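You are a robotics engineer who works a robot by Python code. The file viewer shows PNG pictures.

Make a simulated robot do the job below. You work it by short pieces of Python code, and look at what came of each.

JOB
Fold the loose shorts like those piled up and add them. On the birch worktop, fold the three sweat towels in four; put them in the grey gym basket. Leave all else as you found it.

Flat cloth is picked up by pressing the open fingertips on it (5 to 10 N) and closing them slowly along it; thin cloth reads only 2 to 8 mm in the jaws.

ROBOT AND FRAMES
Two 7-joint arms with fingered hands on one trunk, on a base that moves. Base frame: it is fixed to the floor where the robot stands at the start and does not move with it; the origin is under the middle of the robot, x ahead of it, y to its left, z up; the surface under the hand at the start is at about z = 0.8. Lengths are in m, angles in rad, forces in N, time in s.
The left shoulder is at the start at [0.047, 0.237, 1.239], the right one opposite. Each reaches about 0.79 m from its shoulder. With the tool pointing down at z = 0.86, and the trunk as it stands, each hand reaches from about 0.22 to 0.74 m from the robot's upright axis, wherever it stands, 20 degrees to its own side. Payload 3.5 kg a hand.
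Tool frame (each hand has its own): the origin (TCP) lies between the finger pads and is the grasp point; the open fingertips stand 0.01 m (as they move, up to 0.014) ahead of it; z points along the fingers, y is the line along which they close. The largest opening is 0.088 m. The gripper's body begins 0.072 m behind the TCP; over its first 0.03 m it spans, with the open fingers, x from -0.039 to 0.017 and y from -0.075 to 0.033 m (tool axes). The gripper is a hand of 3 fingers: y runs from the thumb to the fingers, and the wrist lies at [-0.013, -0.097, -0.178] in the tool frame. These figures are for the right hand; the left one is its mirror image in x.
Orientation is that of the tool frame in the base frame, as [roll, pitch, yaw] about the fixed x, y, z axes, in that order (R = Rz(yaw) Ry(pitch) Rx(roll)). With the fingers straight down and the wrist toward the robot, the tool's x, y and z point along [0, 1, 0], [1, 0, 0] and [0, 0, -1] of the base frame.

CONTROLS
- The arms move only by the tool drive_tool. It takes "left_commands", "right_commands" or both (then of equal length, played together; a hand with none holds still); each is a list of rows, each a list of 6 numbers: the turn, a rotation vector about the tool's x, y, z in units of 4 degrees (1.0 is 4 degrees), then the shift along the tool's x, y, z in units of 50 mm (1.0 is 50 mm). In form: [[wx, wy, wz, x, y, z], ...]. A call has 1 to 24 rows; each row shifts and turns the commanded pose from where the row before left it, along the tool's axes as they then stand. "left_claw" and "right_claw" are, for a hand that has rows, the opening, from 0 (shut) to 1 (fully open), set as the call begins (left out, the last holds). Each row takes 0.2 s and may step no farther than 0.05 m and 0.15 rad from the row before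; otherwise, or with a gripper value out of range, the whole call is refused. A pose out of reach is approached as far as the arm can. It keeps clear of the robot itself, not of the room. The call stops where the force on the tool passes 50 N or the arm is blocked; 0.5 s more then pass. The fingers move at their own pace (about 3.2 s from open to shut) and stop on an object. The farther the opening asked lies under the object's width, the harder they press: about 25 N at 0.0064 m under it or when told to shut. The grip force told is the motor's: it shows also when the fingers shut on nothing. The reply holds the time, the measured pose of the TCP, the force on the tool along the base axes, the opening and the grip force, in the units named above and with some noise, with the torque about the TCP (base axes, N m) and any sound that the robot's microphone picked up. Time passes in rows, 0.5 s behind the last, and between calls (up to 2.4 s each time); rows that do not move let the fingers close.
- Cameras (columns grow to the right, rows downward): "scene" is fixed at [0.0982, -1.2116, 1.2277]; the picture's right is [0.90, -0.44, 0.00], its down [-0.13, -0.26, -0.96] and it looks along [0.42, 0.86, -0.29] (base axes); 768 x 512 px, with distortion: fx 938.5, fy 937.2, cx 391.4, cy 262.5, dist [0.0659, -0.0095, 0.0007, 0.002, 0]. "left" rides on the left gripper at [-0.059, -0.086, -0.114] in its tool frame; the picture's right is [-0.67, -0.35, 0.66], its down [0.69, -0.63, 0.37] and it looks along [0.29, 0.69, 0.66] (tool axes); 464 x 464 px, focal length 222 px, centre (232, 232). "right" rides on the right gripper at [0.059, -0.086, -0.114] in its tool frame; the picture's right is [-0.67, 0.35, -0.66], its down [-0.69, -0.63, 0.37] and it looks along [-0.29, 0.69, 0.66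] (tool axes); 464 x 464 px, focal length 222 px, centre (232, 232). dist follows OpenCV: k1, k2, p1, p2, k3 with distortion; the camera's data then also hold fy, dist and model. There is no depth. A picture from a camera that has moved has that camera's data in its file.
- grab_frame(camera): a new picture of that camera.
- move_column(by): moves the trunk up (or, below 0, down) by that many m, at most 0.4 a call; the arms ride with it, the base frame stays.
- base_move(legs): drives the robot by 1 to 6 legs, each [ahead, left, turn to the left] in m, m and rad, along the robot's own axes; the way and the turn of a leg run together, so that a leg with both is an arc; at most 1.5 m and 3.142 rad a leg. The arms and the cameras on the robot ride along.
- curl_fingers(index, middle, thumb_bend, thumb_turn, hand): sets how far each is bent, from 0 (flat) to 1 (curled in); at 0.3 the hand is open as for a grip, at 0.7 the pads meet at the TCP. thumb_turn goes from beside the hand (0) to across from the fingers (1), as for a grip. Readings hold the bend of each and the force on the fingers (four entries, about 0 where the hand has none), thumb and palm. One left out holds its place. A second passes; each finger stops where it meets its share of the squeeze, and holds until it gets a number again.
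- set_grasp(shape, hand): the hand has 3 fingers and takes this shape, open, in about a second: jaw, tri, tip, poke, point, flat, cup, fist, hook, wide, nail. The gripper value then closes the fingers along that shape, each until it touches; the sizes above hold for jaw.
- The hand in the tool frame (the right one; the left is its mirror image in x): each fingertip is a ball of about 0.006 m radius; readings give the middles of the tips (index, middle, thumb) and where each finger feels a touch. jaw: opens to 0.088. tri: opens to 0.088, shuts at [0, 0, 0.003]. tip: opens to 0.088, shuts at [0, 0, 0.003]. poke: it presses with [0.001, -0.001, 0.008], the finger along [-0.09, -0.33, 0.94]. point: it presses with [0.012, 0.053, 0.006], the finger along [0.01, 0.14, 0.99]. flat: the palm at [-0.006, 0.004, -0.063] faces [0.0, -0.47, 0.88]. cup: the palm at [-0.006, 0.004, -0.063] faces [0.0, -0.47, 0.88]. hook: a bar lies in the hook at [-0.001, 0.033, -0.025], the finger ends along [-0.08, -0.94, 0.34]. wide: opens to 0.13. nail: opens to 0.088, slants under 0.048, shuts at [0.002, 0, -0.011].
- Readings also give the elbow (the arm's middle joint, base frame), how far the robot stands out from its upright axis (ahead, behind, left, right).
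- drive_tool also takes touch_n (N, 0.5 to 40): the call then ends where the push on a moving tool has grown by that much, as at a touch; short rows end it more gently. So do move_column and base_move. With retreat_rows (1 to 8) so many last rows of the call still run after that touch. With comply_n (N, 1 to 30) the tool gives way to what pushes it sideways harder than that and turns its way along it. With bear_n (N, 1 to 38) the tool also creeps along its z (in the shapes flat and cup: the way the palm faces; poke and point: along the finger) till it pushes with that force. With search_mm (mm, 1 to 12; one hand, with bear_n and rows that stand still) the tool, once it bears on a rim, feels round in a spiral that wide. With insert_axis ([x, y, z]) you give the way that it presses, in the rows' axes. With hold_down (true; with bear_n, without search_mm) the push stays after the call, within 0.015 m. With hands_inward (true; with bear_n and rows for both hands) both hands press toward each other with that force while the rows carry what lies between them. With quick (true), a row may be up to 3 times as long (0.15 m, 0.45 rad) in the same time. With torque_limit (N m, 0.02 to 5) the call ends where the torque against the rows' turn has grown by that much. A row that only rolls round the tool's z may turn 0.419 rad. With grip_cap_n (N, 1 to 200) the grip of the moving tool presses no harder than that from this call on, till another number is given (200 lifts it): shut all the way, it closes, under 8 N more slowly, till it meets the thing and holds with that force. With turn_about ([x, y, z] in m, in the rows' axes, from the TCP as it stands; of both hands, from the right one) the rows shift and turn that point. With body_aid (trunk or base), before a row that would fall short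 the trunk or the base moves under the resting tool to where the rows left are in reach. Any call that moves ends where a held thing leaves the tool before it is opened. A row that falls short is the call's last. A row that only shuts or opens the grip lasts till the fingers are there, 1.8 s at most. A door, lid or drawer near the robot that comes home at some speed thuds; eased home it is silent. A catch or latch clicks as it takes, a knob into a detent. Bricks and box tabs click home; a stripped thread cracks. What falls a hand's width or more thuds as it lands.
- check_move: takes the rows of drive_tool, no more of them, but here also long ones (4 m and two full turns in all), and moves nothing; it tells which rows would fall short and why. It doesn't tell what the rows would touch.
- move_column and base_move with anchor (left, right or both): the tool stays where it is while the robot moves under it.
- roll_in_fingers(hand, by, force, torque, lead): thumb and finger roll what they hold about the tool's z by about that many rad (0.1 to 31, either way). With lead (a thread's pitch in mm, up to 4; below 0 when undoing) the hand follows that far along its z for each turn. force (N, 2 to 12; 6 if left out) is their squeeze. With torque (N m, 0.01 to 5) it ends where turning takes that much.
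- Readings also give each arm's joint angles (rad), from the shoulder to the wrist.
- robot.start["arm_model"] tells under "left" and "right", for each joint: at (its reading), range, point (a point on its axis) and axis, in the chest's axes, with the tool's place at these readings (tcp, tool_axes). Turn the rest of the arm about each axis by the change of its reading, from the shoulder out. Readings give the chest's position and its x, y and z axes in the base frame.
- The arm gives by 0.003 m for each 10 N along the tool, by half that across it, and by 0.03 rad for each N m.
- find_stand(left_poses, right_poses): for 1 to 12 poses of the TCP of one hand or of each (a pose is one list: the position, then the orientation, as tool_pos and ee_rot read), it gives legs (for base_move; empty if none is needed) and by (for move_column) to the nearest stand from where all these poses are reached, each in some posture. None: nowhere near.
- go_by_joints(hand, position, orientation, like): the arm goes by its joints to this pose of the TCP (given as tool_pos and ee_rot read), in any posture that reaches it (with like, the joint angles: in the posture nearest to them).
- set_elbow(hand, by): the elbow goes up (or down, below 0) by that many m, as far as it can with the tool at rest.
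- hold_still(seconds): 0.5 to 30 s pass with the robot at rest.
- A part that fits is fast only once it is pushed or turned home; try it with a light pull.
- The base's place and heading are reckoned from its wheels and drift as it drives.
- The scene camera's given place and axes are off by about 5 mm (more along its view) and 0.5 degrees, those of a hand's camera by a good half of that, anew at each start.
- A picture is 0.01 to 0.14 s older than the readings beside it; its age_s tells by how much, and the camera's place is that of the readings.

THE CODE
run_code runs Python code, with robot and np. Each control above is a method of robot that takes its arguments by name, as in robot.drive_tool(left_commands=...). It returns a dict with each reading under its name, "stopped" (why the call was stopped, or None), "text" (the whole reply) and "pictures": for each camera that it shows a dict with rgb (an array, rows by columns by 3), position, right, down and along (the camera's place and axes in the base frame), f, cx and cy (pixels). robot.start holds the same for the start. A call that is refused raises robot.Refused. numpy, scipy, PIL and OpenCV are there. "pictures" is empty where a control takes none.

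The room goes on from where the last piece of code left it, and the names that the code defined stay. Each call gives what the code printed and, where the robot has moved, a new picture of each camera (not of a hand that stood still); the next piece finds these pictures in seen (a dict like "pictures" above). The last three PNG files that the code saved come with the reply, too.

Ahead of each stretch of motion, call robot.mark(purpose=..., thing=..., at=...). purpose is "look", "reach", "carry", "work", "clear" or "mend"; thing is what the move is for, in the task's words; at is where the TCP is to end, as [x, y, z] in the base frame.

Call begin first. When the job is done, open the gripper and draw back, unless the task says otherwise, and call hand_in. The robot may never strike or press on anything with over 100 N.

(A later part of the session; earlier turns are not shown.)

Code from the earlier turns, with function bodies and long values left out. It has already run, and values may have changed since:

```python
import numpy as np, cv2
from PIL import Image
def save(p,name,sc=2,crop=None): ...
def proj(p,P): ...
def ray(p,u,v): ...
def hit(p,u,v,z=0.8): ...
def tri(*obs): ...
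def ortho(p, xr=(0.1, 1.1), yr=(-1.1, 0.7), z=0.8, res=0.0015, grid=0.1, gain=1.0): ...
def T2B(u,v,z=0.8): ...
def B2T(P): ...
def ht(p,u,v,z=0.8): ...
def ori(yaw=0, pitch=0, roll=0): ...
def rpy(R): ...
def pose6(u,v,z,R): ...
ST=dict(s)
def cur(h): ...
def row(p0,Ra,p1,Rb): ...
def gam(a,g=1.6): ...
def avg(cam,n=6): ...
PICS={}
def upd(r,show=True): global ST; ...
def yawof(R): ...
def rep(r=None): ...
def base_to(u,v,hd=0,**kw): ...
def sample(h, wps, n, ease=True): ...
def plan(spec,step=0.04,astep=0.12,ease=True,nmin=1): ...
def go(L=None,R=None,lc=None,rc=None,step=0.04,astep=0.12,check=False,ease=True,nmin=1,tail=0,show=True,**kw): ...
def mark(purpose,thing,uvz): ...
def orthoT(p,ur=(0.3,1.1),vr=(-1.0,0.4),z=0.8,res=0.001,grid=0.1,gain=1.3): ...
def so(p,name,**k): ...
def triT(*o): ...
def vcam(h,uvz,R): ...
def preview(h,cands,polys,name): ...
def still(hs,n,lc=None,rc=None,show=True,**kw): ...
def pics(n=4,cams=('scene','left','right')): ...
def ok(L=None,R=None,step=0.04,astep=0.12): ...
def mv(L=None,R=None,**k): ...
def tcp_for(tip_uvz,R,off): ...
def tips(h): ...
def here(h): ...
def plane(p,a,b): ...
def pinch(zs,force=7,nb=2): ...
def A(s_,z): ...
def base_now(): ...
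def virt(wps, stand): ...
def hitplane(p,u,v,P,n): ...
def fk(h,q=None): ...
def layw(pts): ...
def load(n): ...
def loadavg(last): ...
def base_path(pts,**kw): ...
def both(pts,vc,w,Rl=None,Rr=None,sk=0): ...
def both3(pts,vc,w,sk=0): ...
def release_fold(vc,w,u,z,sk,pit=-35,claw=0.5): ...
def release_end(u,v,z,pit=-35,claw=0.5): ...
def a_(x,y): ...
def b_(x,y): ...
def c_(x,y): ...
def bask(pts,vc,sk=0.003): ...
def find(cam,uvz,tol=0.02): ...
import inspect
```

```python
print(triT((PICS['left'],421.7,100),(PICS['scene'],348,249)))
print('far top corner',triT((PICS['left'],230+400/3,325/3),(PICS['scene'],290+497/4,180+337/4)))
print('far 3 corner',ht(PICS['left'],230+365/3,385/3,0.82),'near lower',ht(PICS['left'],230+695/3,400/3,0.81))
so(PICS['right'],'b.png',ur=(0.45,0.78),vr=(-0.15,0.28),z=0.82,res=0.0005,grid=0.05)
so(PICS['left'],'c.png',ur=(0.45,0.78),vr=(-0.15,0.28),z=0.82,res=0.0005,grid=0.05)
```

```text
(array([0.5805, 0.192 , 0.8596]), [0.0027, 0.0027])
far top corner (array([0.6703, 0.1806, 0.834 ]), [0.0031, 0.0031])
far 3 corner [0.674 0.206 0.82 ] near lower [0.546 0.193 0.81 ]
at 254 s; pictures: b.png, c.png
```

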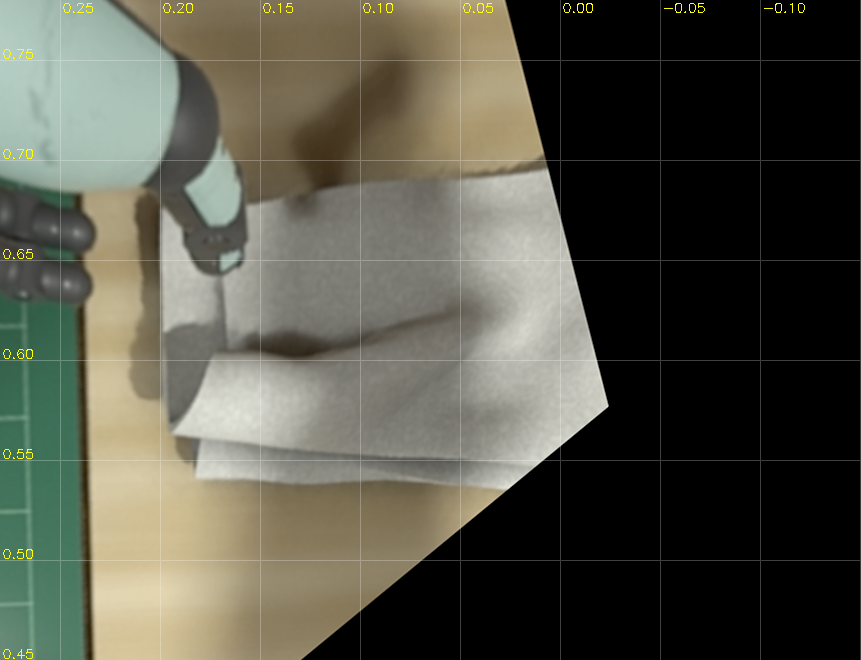

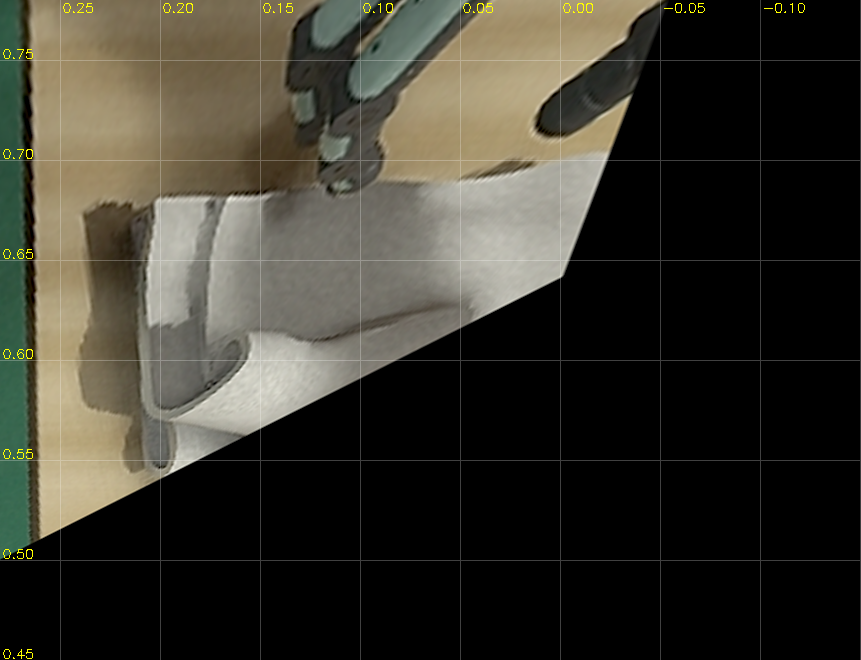

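```python
mark('mend','grey sweat towel',(0.563,0.152,0.826))
mv(R=[((0.632,0.16,0.875),ori(90,-3)),((0.622,0.152,0.842),ori(90,2)),((0.595,0.152,0.837),ori(90,2)),((0.57,0.152,0.832),ori(90,2)),((0.563,0.152,0.823),ori(90,2))],step=0.015,rc=0.4)
pics(3)
save(PICS['scene'],'a.png',4,(290,180,490,370)); save(gam(PICS['right']['rgb'],1.3),'b.png',2); save(gam(PICS['left']['rgb'],1.3),'c.png',3,(230,0,464,260))
```

```text
l uvz [0.5405 0.4479 1.0002] yaw -15 zdir [-0.01 -0.   -1.  ] F [-0.2  1.9  1.3] open 0.0396 grip 0.0 elb [0.24 0.69 1.18]
r uvz [0.5626 0.1517 0.823 ] yaw 90 zdir [ 0.    0.03 -1.  ] F [ 2.3 -1.4  5.2] open 0.036 grip 0.1 elb [ 0.43 -0.2   1.01]
at 257 s; pictures: scene, right, a.png, b.png, c.png
```

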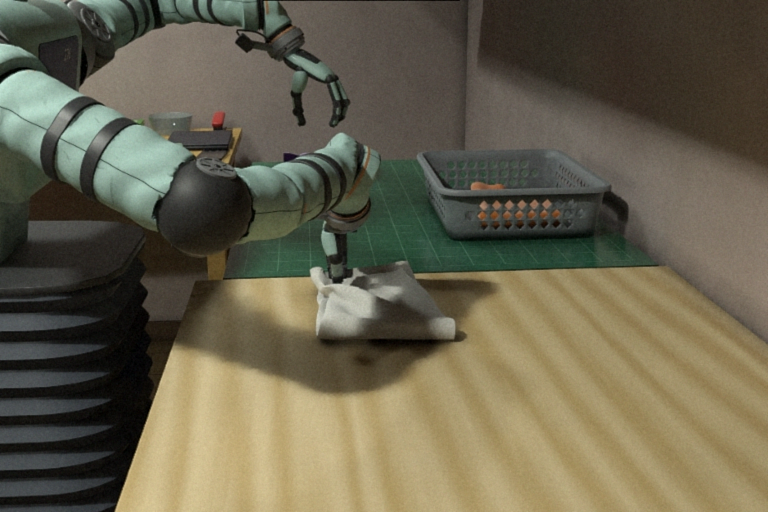

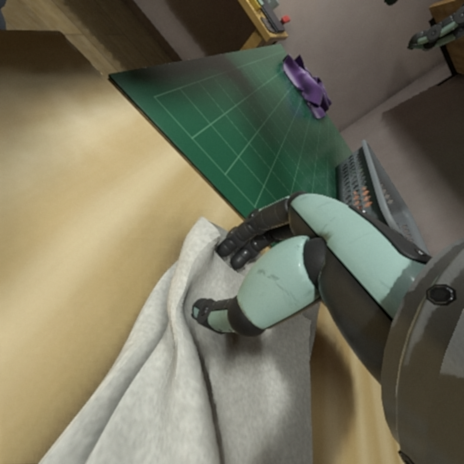

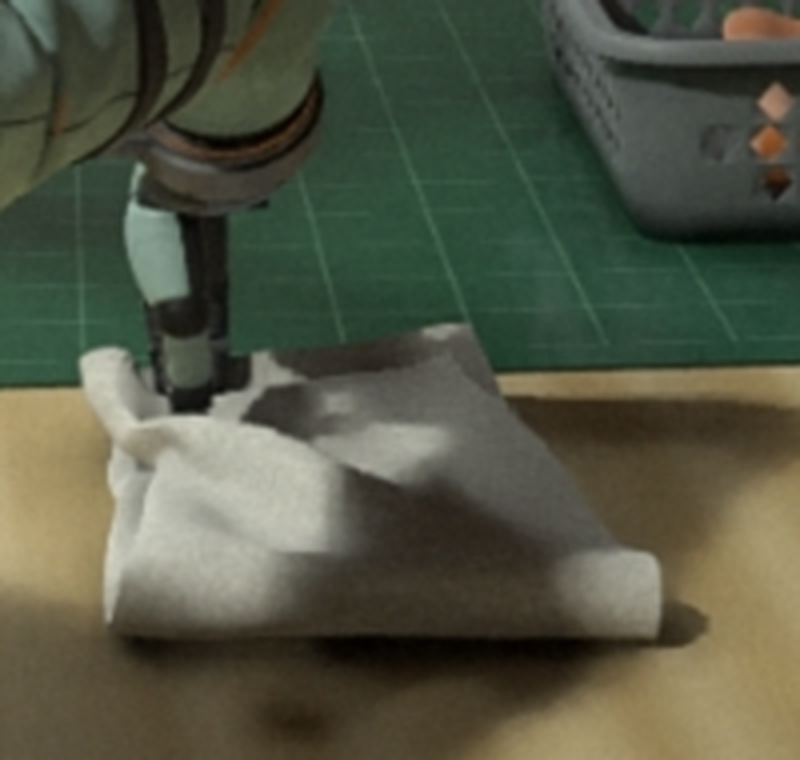

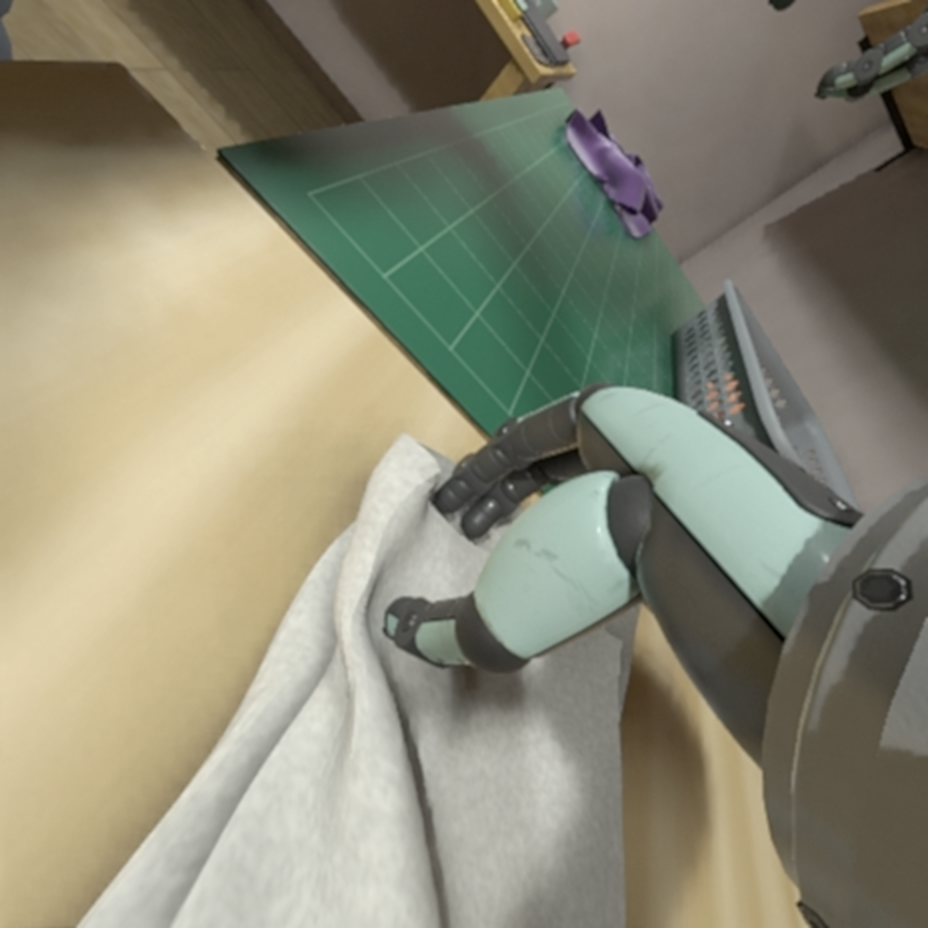

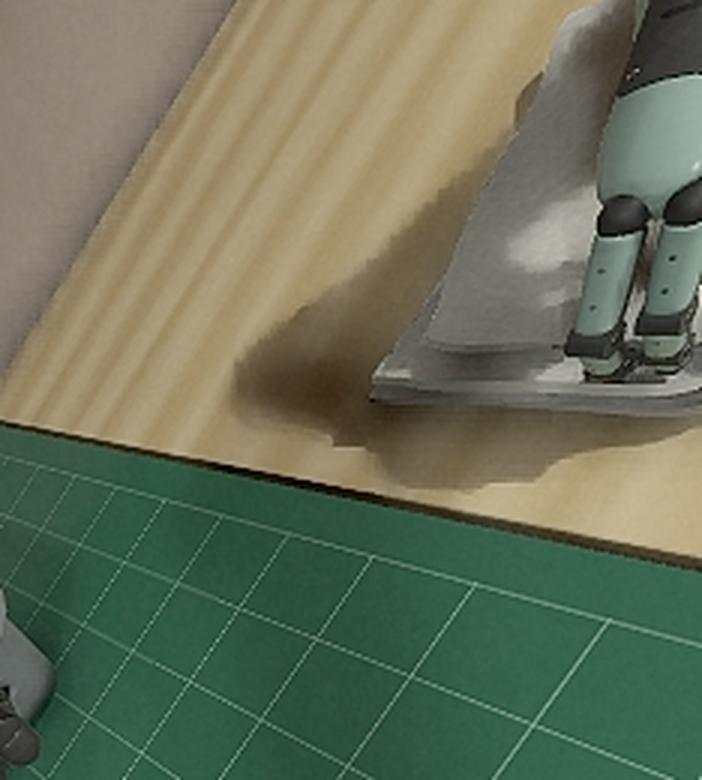

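```python
mark('reach','grey sweat towel',(0.56,-0.02,0.92))
mv(L=[((0.54,0.44,1.0),ori(-15,0)),((0.545,0.35,0.98),ori(-12,3)),((0.555,0.20,0.93),ori(-6,7))],
   R=[((0.563,0.15,0.865),ori(90,2)),((0.563,0.05,0.92),ori(50,5)),((0.56,-0.03,0.93),ori(6,7))],step=0.03,lc=0.58,rc=0.58)
pics(3)
save(PICS['scene'],'a.png',4,(290,200,490,370))
a=orthoT(PICS['left'],ur=(0.46,0.76),vr=(-0.1,0.25),z=0.82,res=0.0005,grid=0.05);b=orthoT(PICS['right'],ur=(0.46,0.76),vr=(-0.1,0.25),z=0.82,res=0.0005,grid=0.05)
Image.fromarray(np.hstack([a,b])).save('b.png')
im=np.hstack([gam(PICS['left']['rgb'],1.3),gam(PICS['right']['rgb'],1.3)]); save(im,'c.png',1.6)
```

```text
l uvz [0.5561 0.2008 0.9306] yaw -6 zdir [ 0.12 -0.01 -0.99] F [-0.1  1.3  0.5] open 0.0516 grip 0.1 elb [0.45 0.51 1.05]
r uvz [ 0.5605 -0.0318  0.929 ] yaw 6 zdir [ 0.12  0.02 -0.99] F [ 1.4 -0.7  0.6] open 0.0502 grip 0.1 elb [ 0.35 -0.33  1.1 ]
at 262 s; pictures: scene, right, left, a.png, b.png, c.png
```

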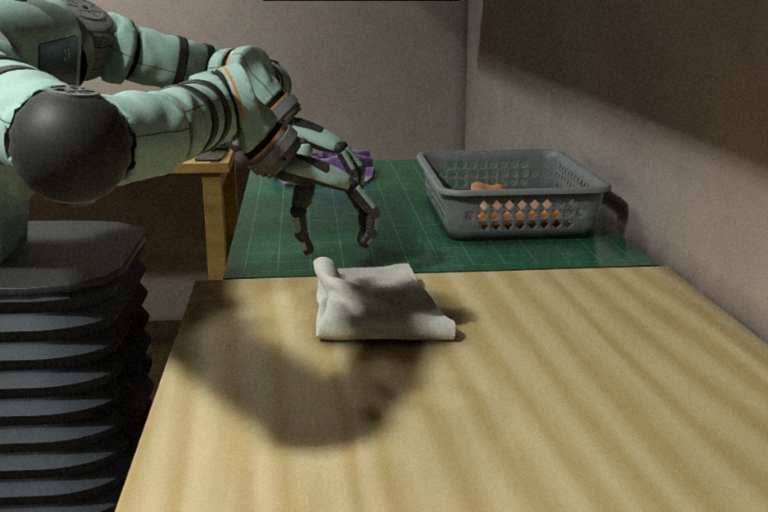

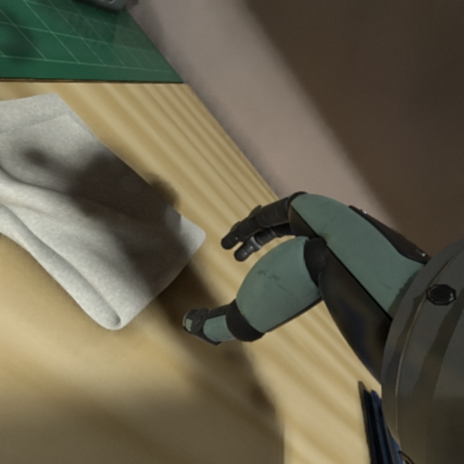

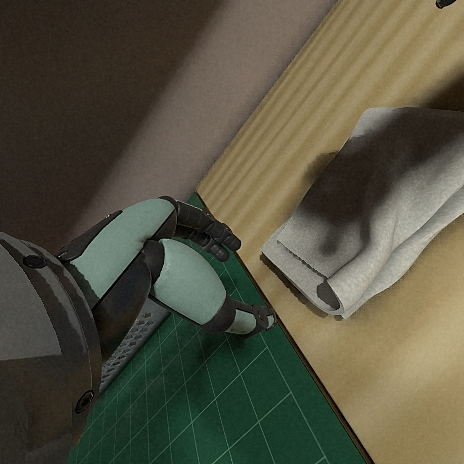

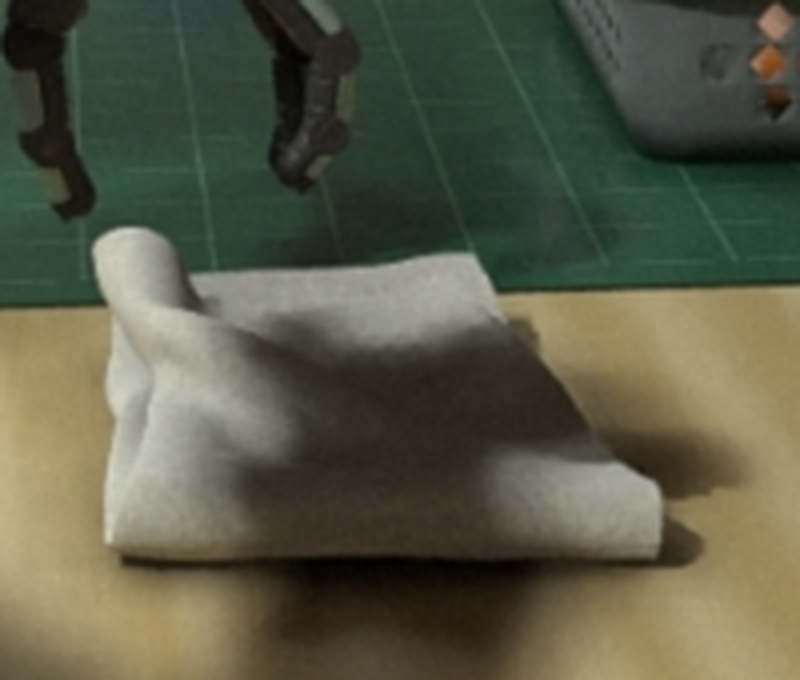

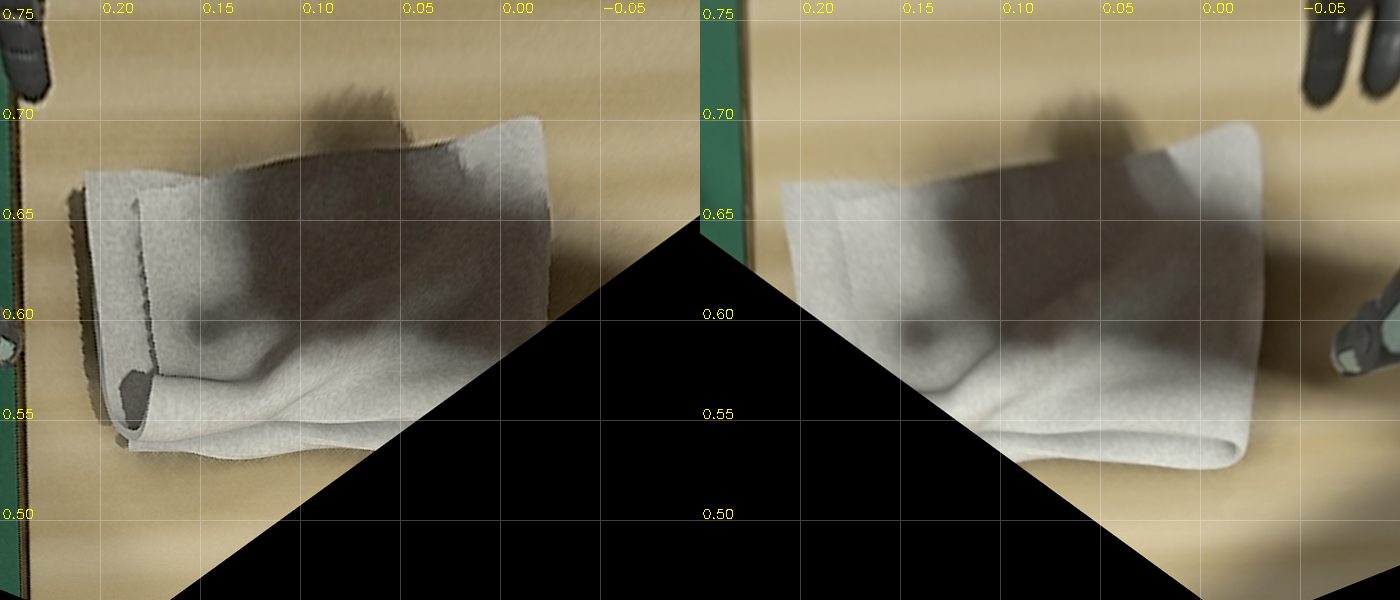

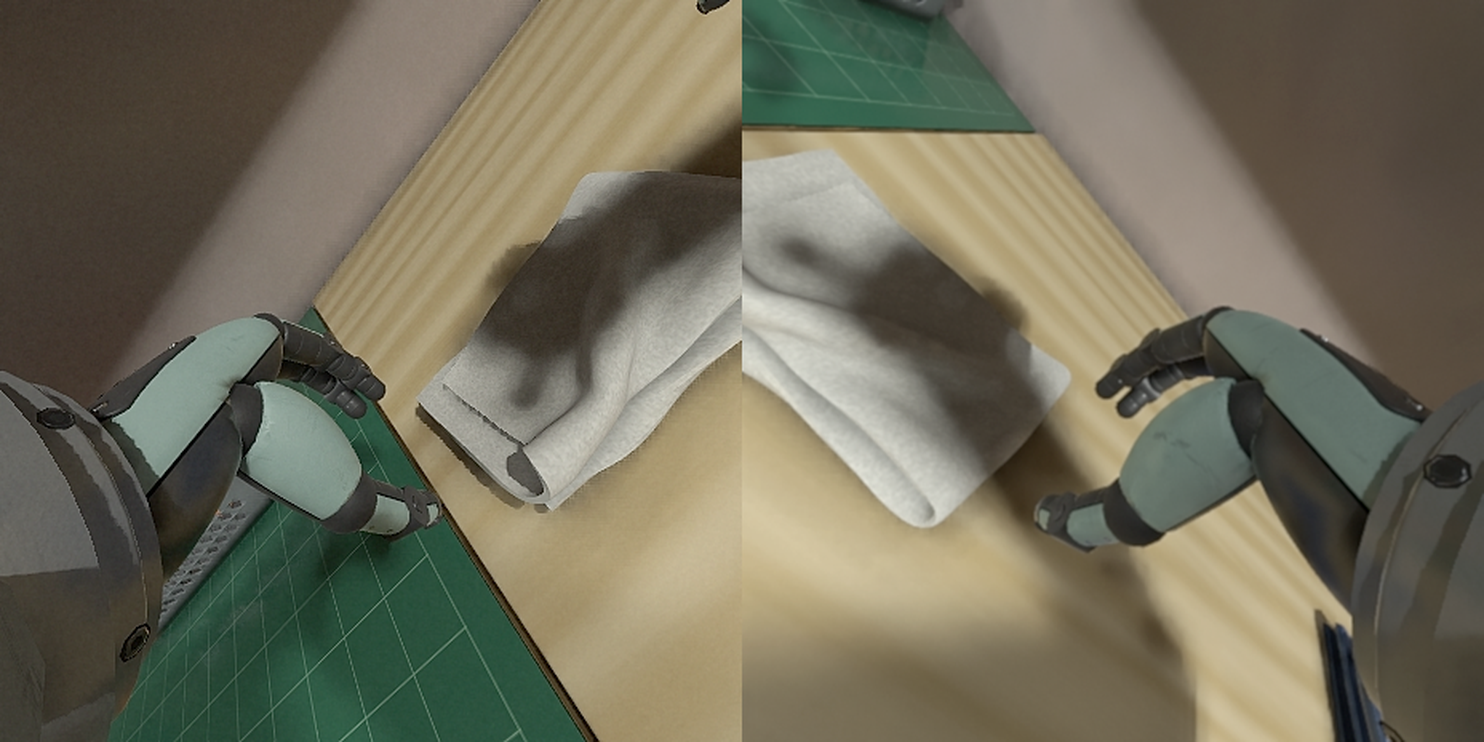

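```python
mark('reach','grey sweat towel',(0.557,0.169,0.816))
mv(L=[((0.557,0.172,0.875),ori(-6,7)),((0.557,0.169,0.84),ori(-6,7))],R=[((0.553,-0.004,0.875),ori(6,7)),((0.552,0.0,0.84),ori(6,7))],step=0.025,show=False)
pinch({'left':(0.557,0.169,0.8158),'right':(0.552,0.0,0.8158)})
pics(3)
save(PICS['scene'],'a.png',4,(290,200,490,370))
im=np.hstack([gam(PICS['left']['rgb'],1.3),gam(PICS['right']['rgb'],1.3)]); save(im,'c.png',1.6)
```

```text
fz [5.2, 6.7] [np.float64(0.8168), np.float64(0.817)]
l uvz [0.5571 0.1679 0.8188] yaw -6 zdir [ 0.13 -0.01 -0.99] F [ 1.5 -0.8  8.7] open 0.0113 grip 25.3 elb [0.43 0.48 0.99]
r uvz [ 5.520e-01 -5.000e-04  8.198e-01] yaw 6 zdir [ 0.13  0.02 -0.99] F [ 3.4 -0.5  7.7] open 0.012 grip 25.4 elb [ 0.35 -0.3   1.02]
t 268.1
at 268 s; pictures: scene, right, left, a.png, c.png
```

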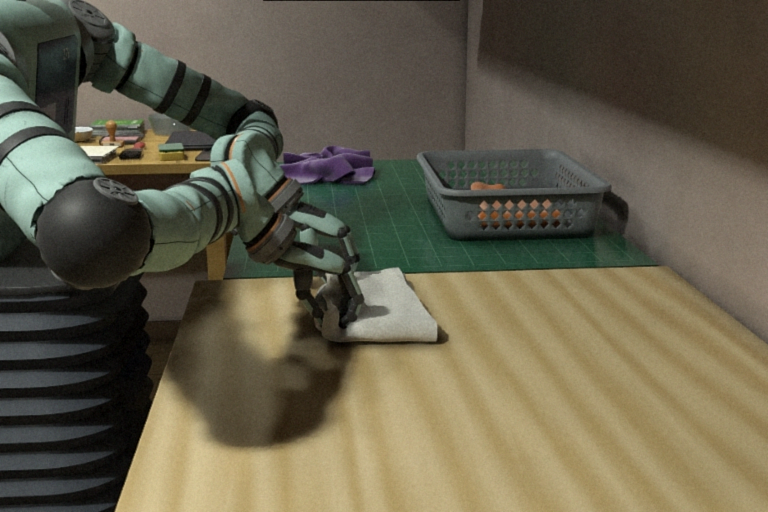

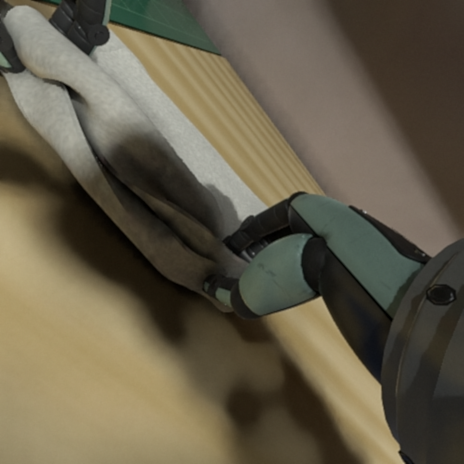

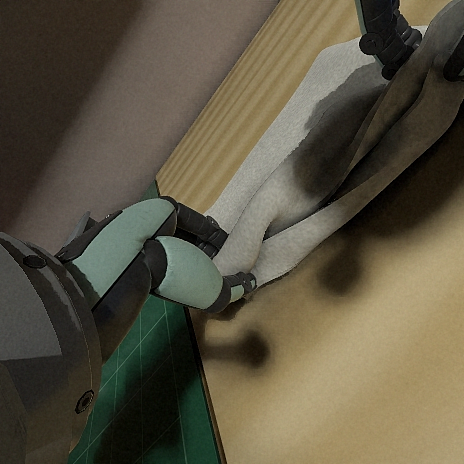

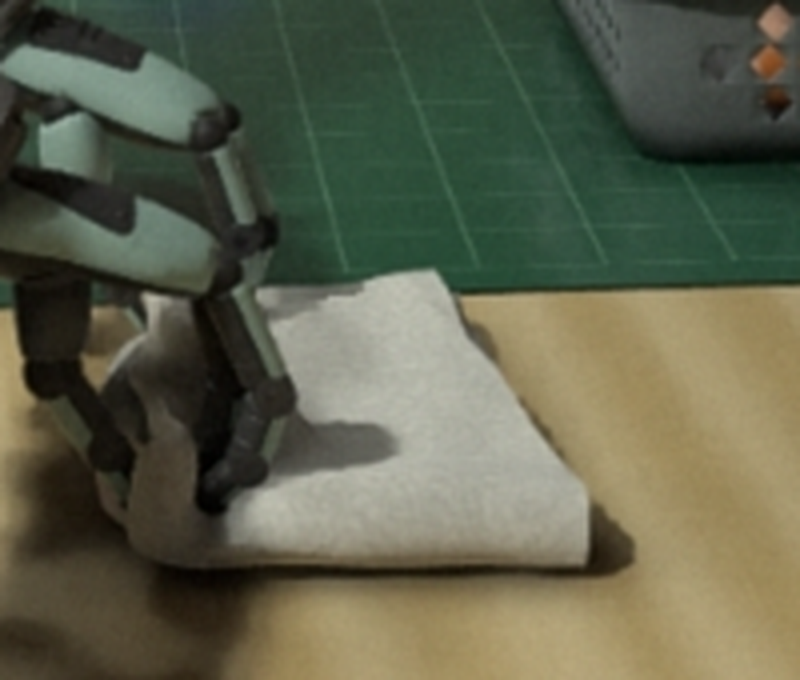

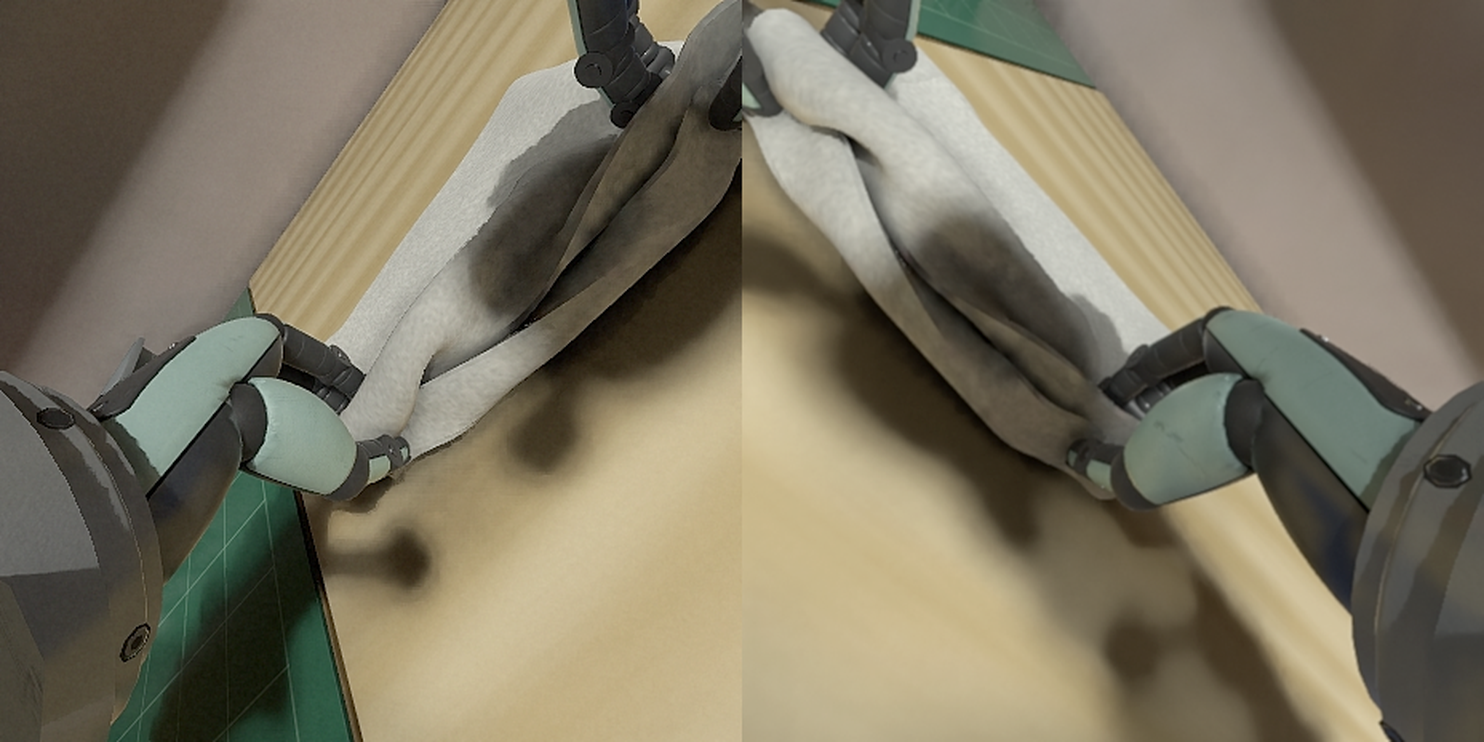

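```python
sepB=0.172
vc=0.084
mark('carry','grey sweat towel',(0.66,vc+sepB/2,1.035))
mv(**bask([(0.565,0.86,8),(0.60,0.94,11),(0.655,1.035,15)],vc),step=0.025)
pics(2,('scene',))
save(PICS['scene'],'a.png',2,(200,60,560,360))
print(base_now())
```

```text
l uvz [0.6591 0.172  1.032 ] yaw -6 zdir [ 0.25 -0.02 -0.97] F [-0.5  0.9  0.3] open 0.0096 grip 25.0 elb [0.47 0.47 1.1 ]
r uvz [ 0.6533 -0.0011  1.0313] yaw 6 zdir [ 0.25  0.03 -0.97] F [-0.4  0.6  0. ] open 0.0067 grip 25.3 elb [ 0.4  -0.29  1.12]
(np.float64(0.09687232817402178), np.float64(0.15604282115542717), np.float64(0.06106872944735258))
at 271 s; pictures: scene, right, left, a.png
```

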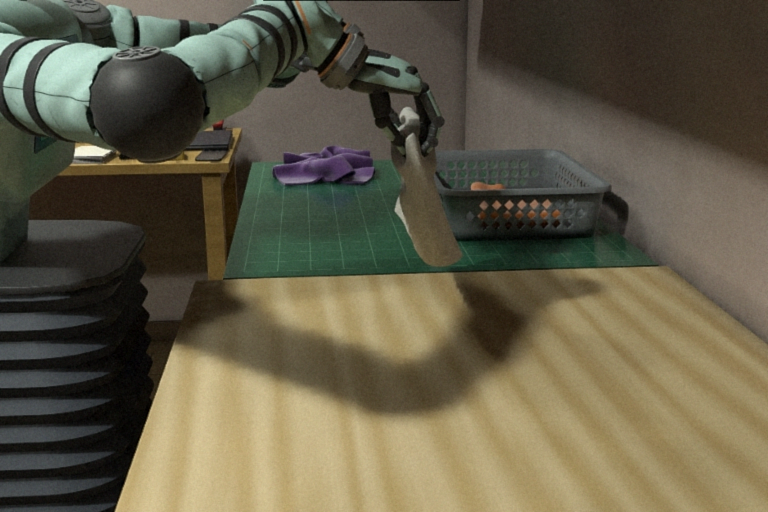

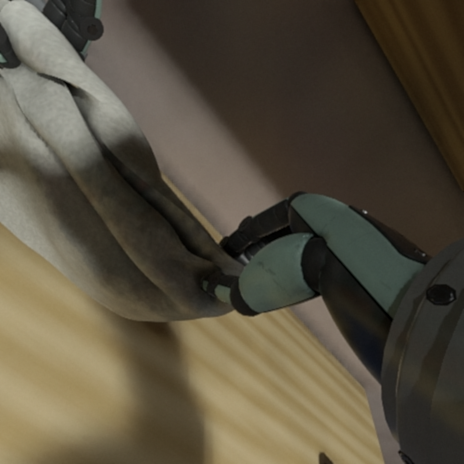

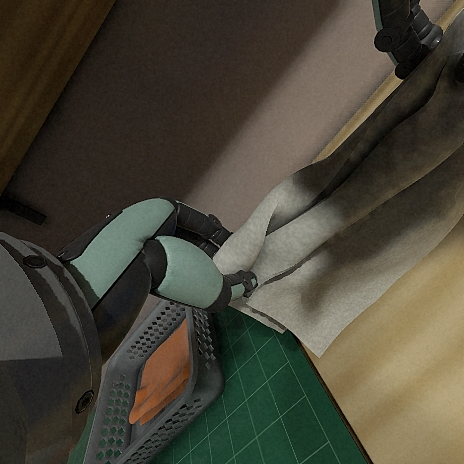

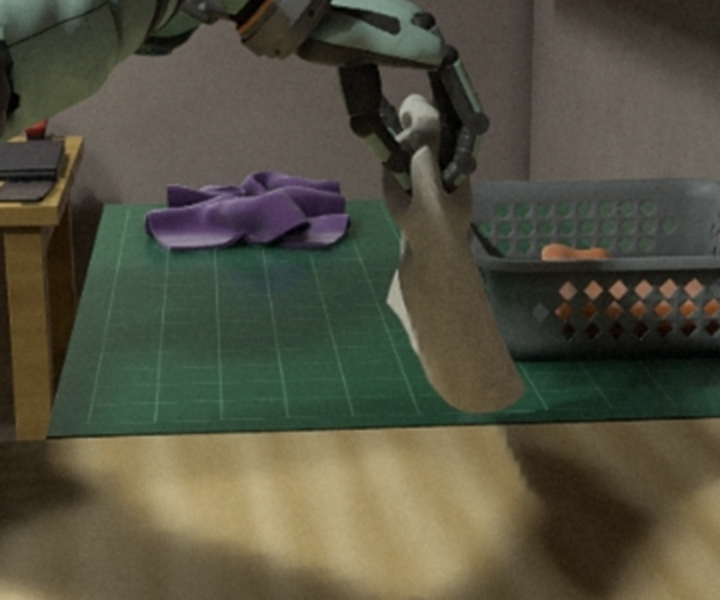

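```python
mark('carry','grey sweat towel',(0.68,0.59,1.035))
base_path([(0.12,0.575,0)])
print(here('left'),here('right'))
pics(3)
save(PICS['scene'],'a.png',3,(300,20,660,280))
im=np.hstack([gam(PICS['left']['rgb'],1.3),gam(PICS['right']['rgb'],1.3)]); save(im,'c.png',1.6)
```

```text
l uvz [0.685  0.5803 1.0324] yaw -6 zdir [ 0.25 -0.02 -0.97] F [-0.1  2.1  1.4] open 0.0096 grip 25.2 elb [0.5  0.88 1.1 ]
r uvz [0.6789 0.4072 1.031 ] yaw 5 zdir [ 0.25  0.03 -0.97] F [0.8 0.2 0.8] open 0.0067 grip 25.3 elb [0.42 0.13 1.12]
base [ 0.124  0.57  -0.283]
[0.68504086 0.58029377 1.0324    ] [0.67885507 0.40724179 1.031     ]
at 274 s; pictures: scene, right, left, a.png, c.png
```

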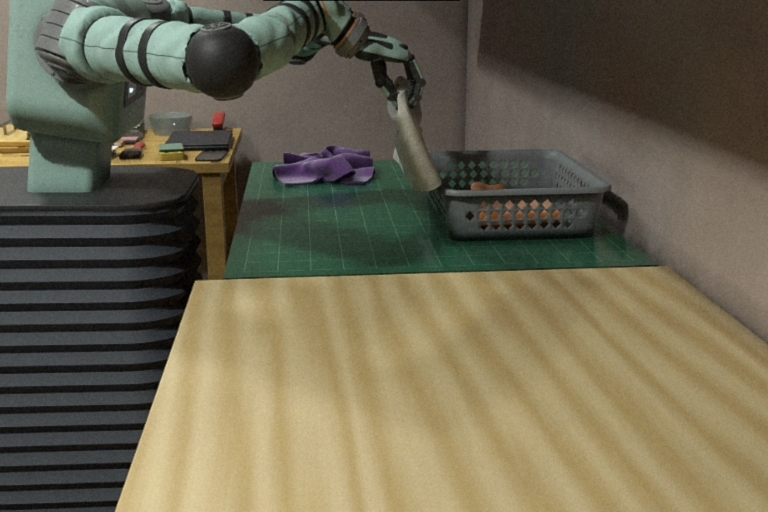

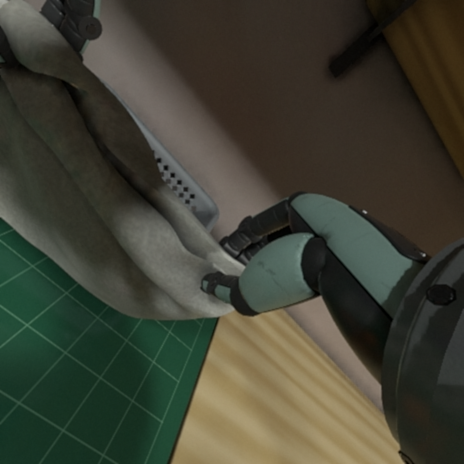

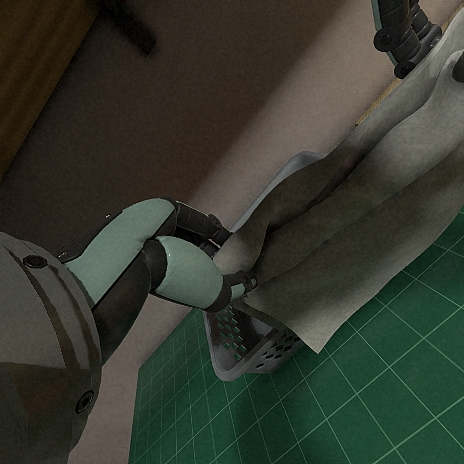

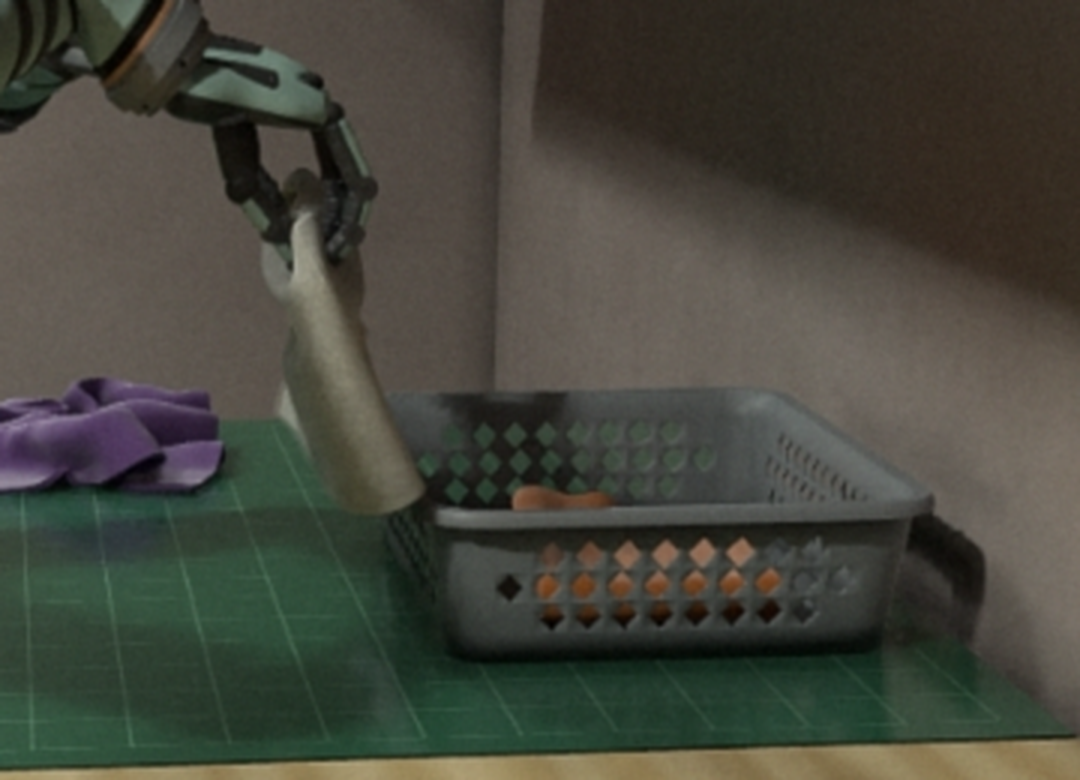

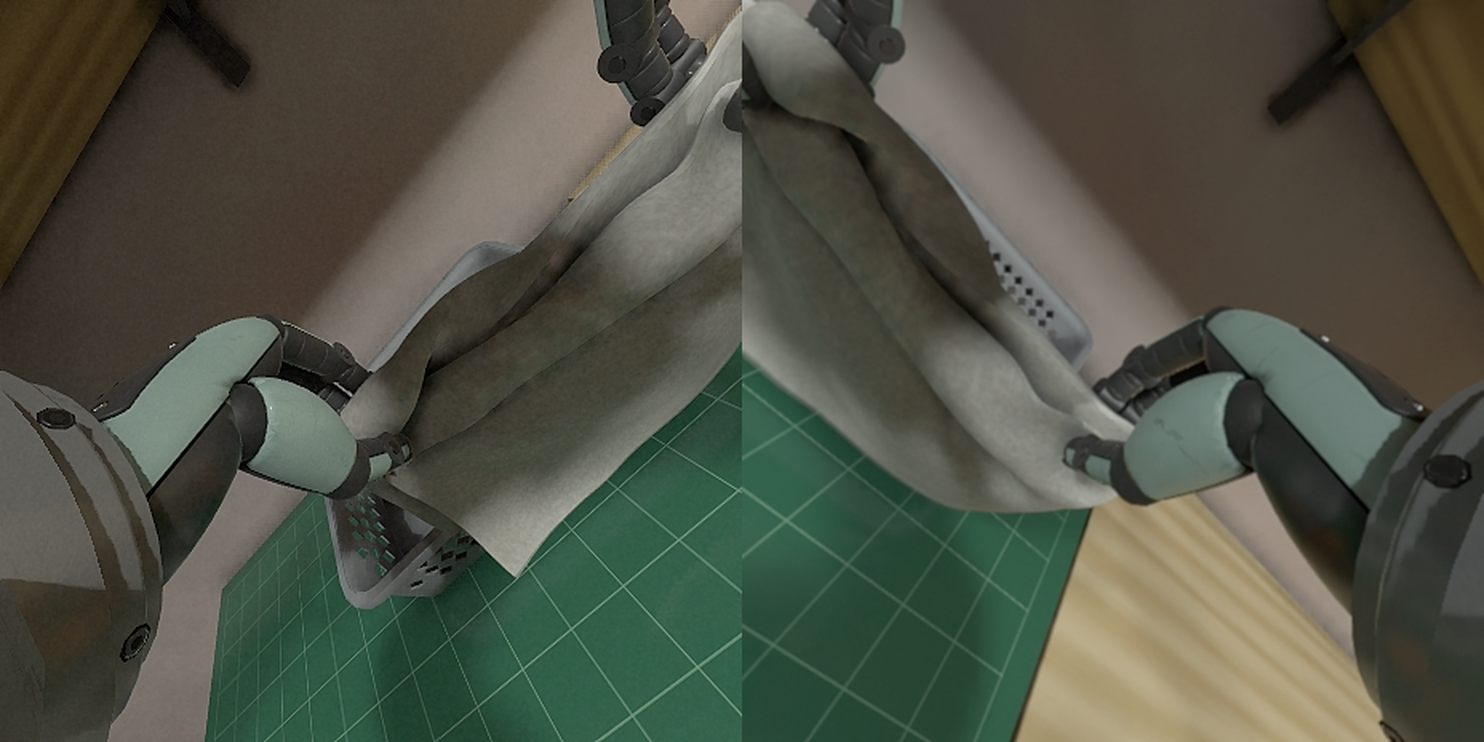

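```python
print(hitplane(PICS['scene'],426.7,191,(0,0.385,0),np.array([0,1,0])),hitplane(PICS['scene'],441,183,(0,0.385,0),np.array([0,1,0])))
print(triT((PICS['left'],320,355),(PICS['scene'],392.5,157)))
print(ST['trunk travel left (down, up)'],ST['chest position'])
```

```text
[0.719 0.385 0.898] [0.742 0.385 0.911]
(array([0.6803, 0.6071, 0.9123]), [0.006, 0.006])
[-0.209, 0.245] [0.335, 0.483, 1.1316]
at 274 s; pictures: none, as the robot has not moved
```

```python
mark('carry','grey sweat towel',(0.925,0.655,0.965))
upd(robot.move_column(by=-0.075,anchor='both'))
mv(**bask([(0.72,1.048,17),(0.80,1.052,19),(0.90,1.03,24),(0.925,0.968,23)],0.567),step=0.025)
pics(3)
save(PICS['scene'],'a.png',3,(300,20,660,280))
im=np.hstack([gam(PICS['left']['rgb'],1.6),gam(PICS['right']['rgb'],1.6)]); save(im,'c.png',1.6)
```

```text
l uvz [0.6839 0.5821 1.0333] yaw -6 zdir [ 0.25 -0.02 -0.97] F [0.6 1.5 2.7] open 0.0096 grip 25.7 elb [0.54 0.87 1.07]
r uvz [0.6783 0.4096 1.0325] yaw 5 zdir [ 0.25  0.03 -0.97] F [ 1.4 -0.2  1.7] open 0.0067 grip 25.2 elb [0.45 0.13 1.09]
l uvz [0.9298 0.6534 0.9666] yaw -6 zdir [ 0.39 -0.04 -0.92] F [-0.3  1.3  0.3] open 0.0098 grip 24.5 elb [0.54 0.84 1.02]
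r uvz [0.9229 0.4813 0.9665] yaw 6 zdir [ 0.38  0.04 -0.92] F [ 0.2 -0.7  0.6] open 0.0062 grip 25.4 elb [0.54 0.28 1.03]
at 280 s; pictures: scene, right, left, a.png, c.png
```

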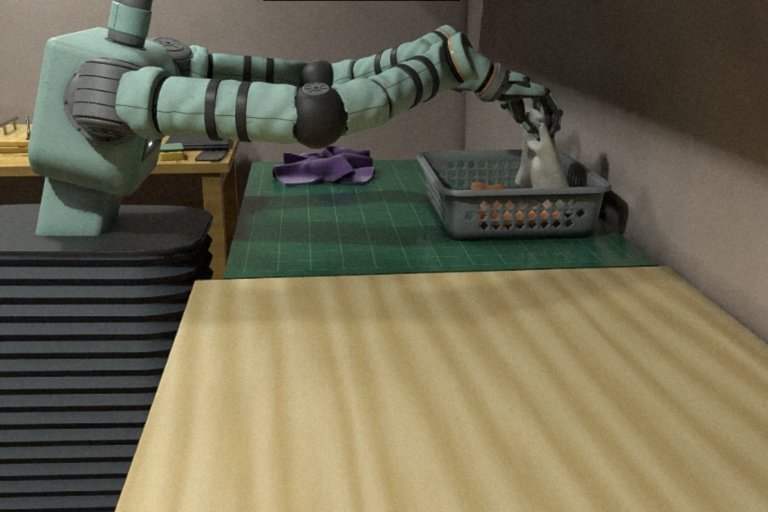

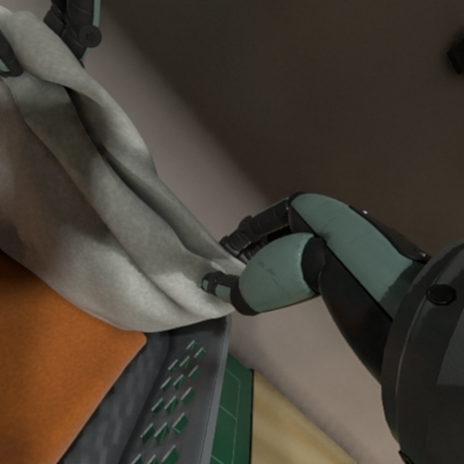

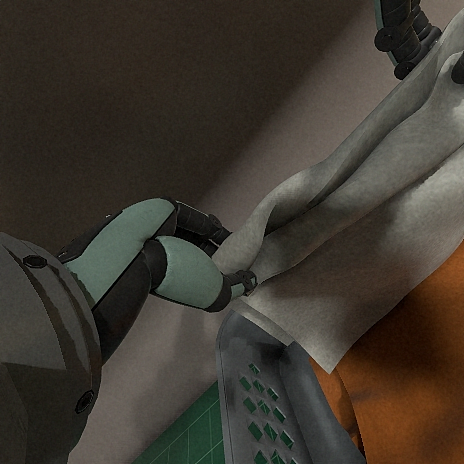

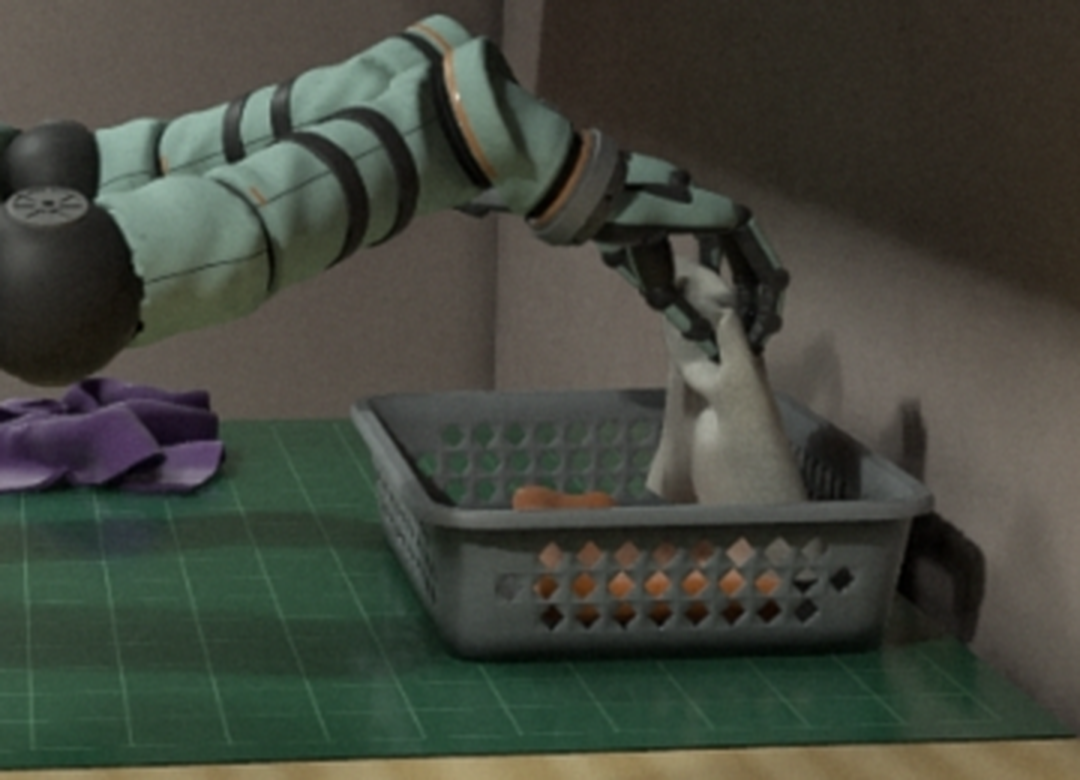

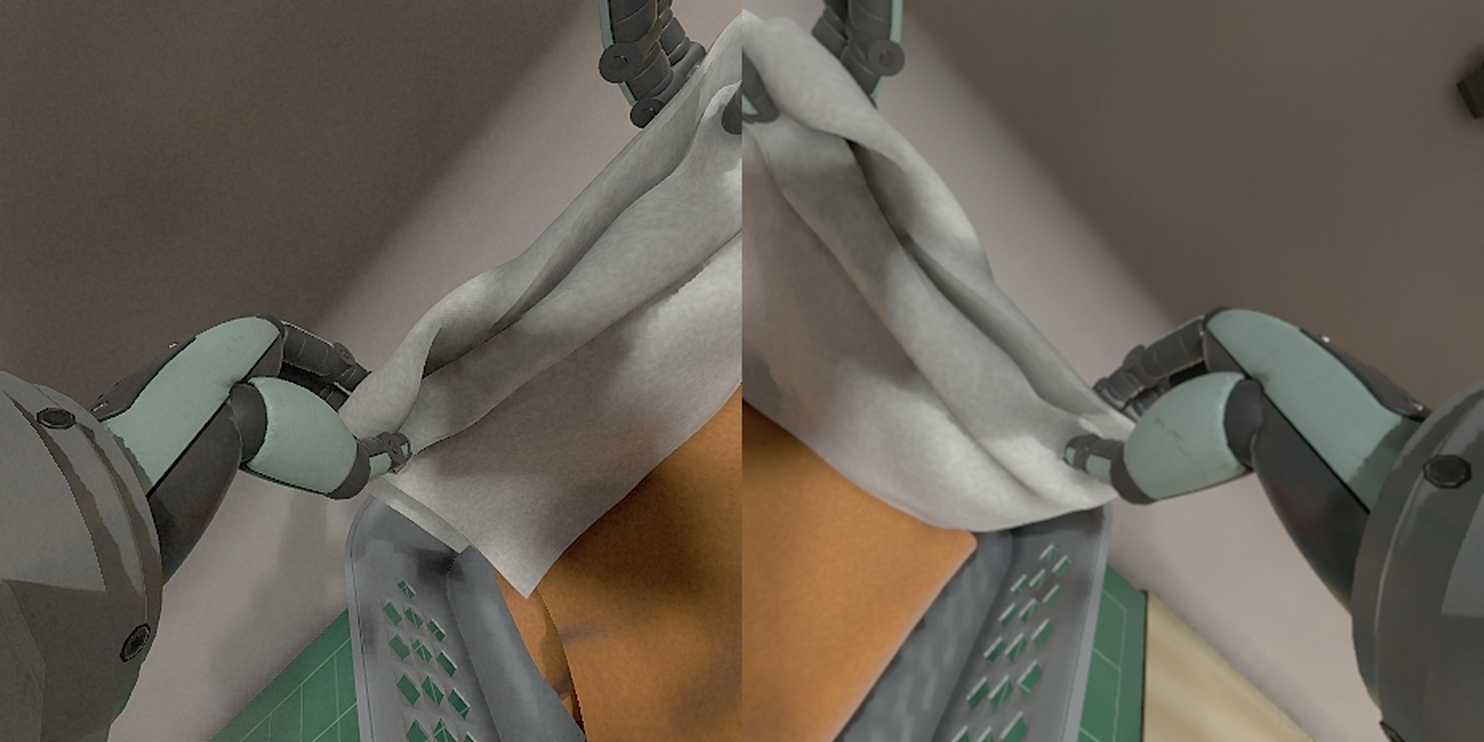

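```python
mark('carry','grey sweat towel',(0.843,0.656,0.86))
mv(**bask([(0.94,0.957,28),(0.938,0.944,28),(0.908,0.938,25),(0.878,0.92,20)],0.57),step=0.012)
pics(2)
save(PICS['scene'],'a.png',3,(300,20,660,280))
im=np.hstack([gam(PICS['left']['rgb'],1.6),gam(PICS['right']['rgb'],1.6)]); save(im,'c.png',1.6)
```

```text
l uvz [0.8808 0.6558 0.9204] yaw -6 zdir [ 0.34 -0.04 -0.94] F [0.2 2.8 1.4] open 0.0096 grip 24.7 elb [0.53 0.88 0.98]
r uvz [0.8744 0.4836 0.9196] yaw 6 zdir [ 0.34  0.03 -0.94] F [0.7 0.4 0.1] open 0.006 grip 25.2 elb [0.53 0.25 1.  ]
at 283 s; pictures: scene, right, left, a.png, c.png
```

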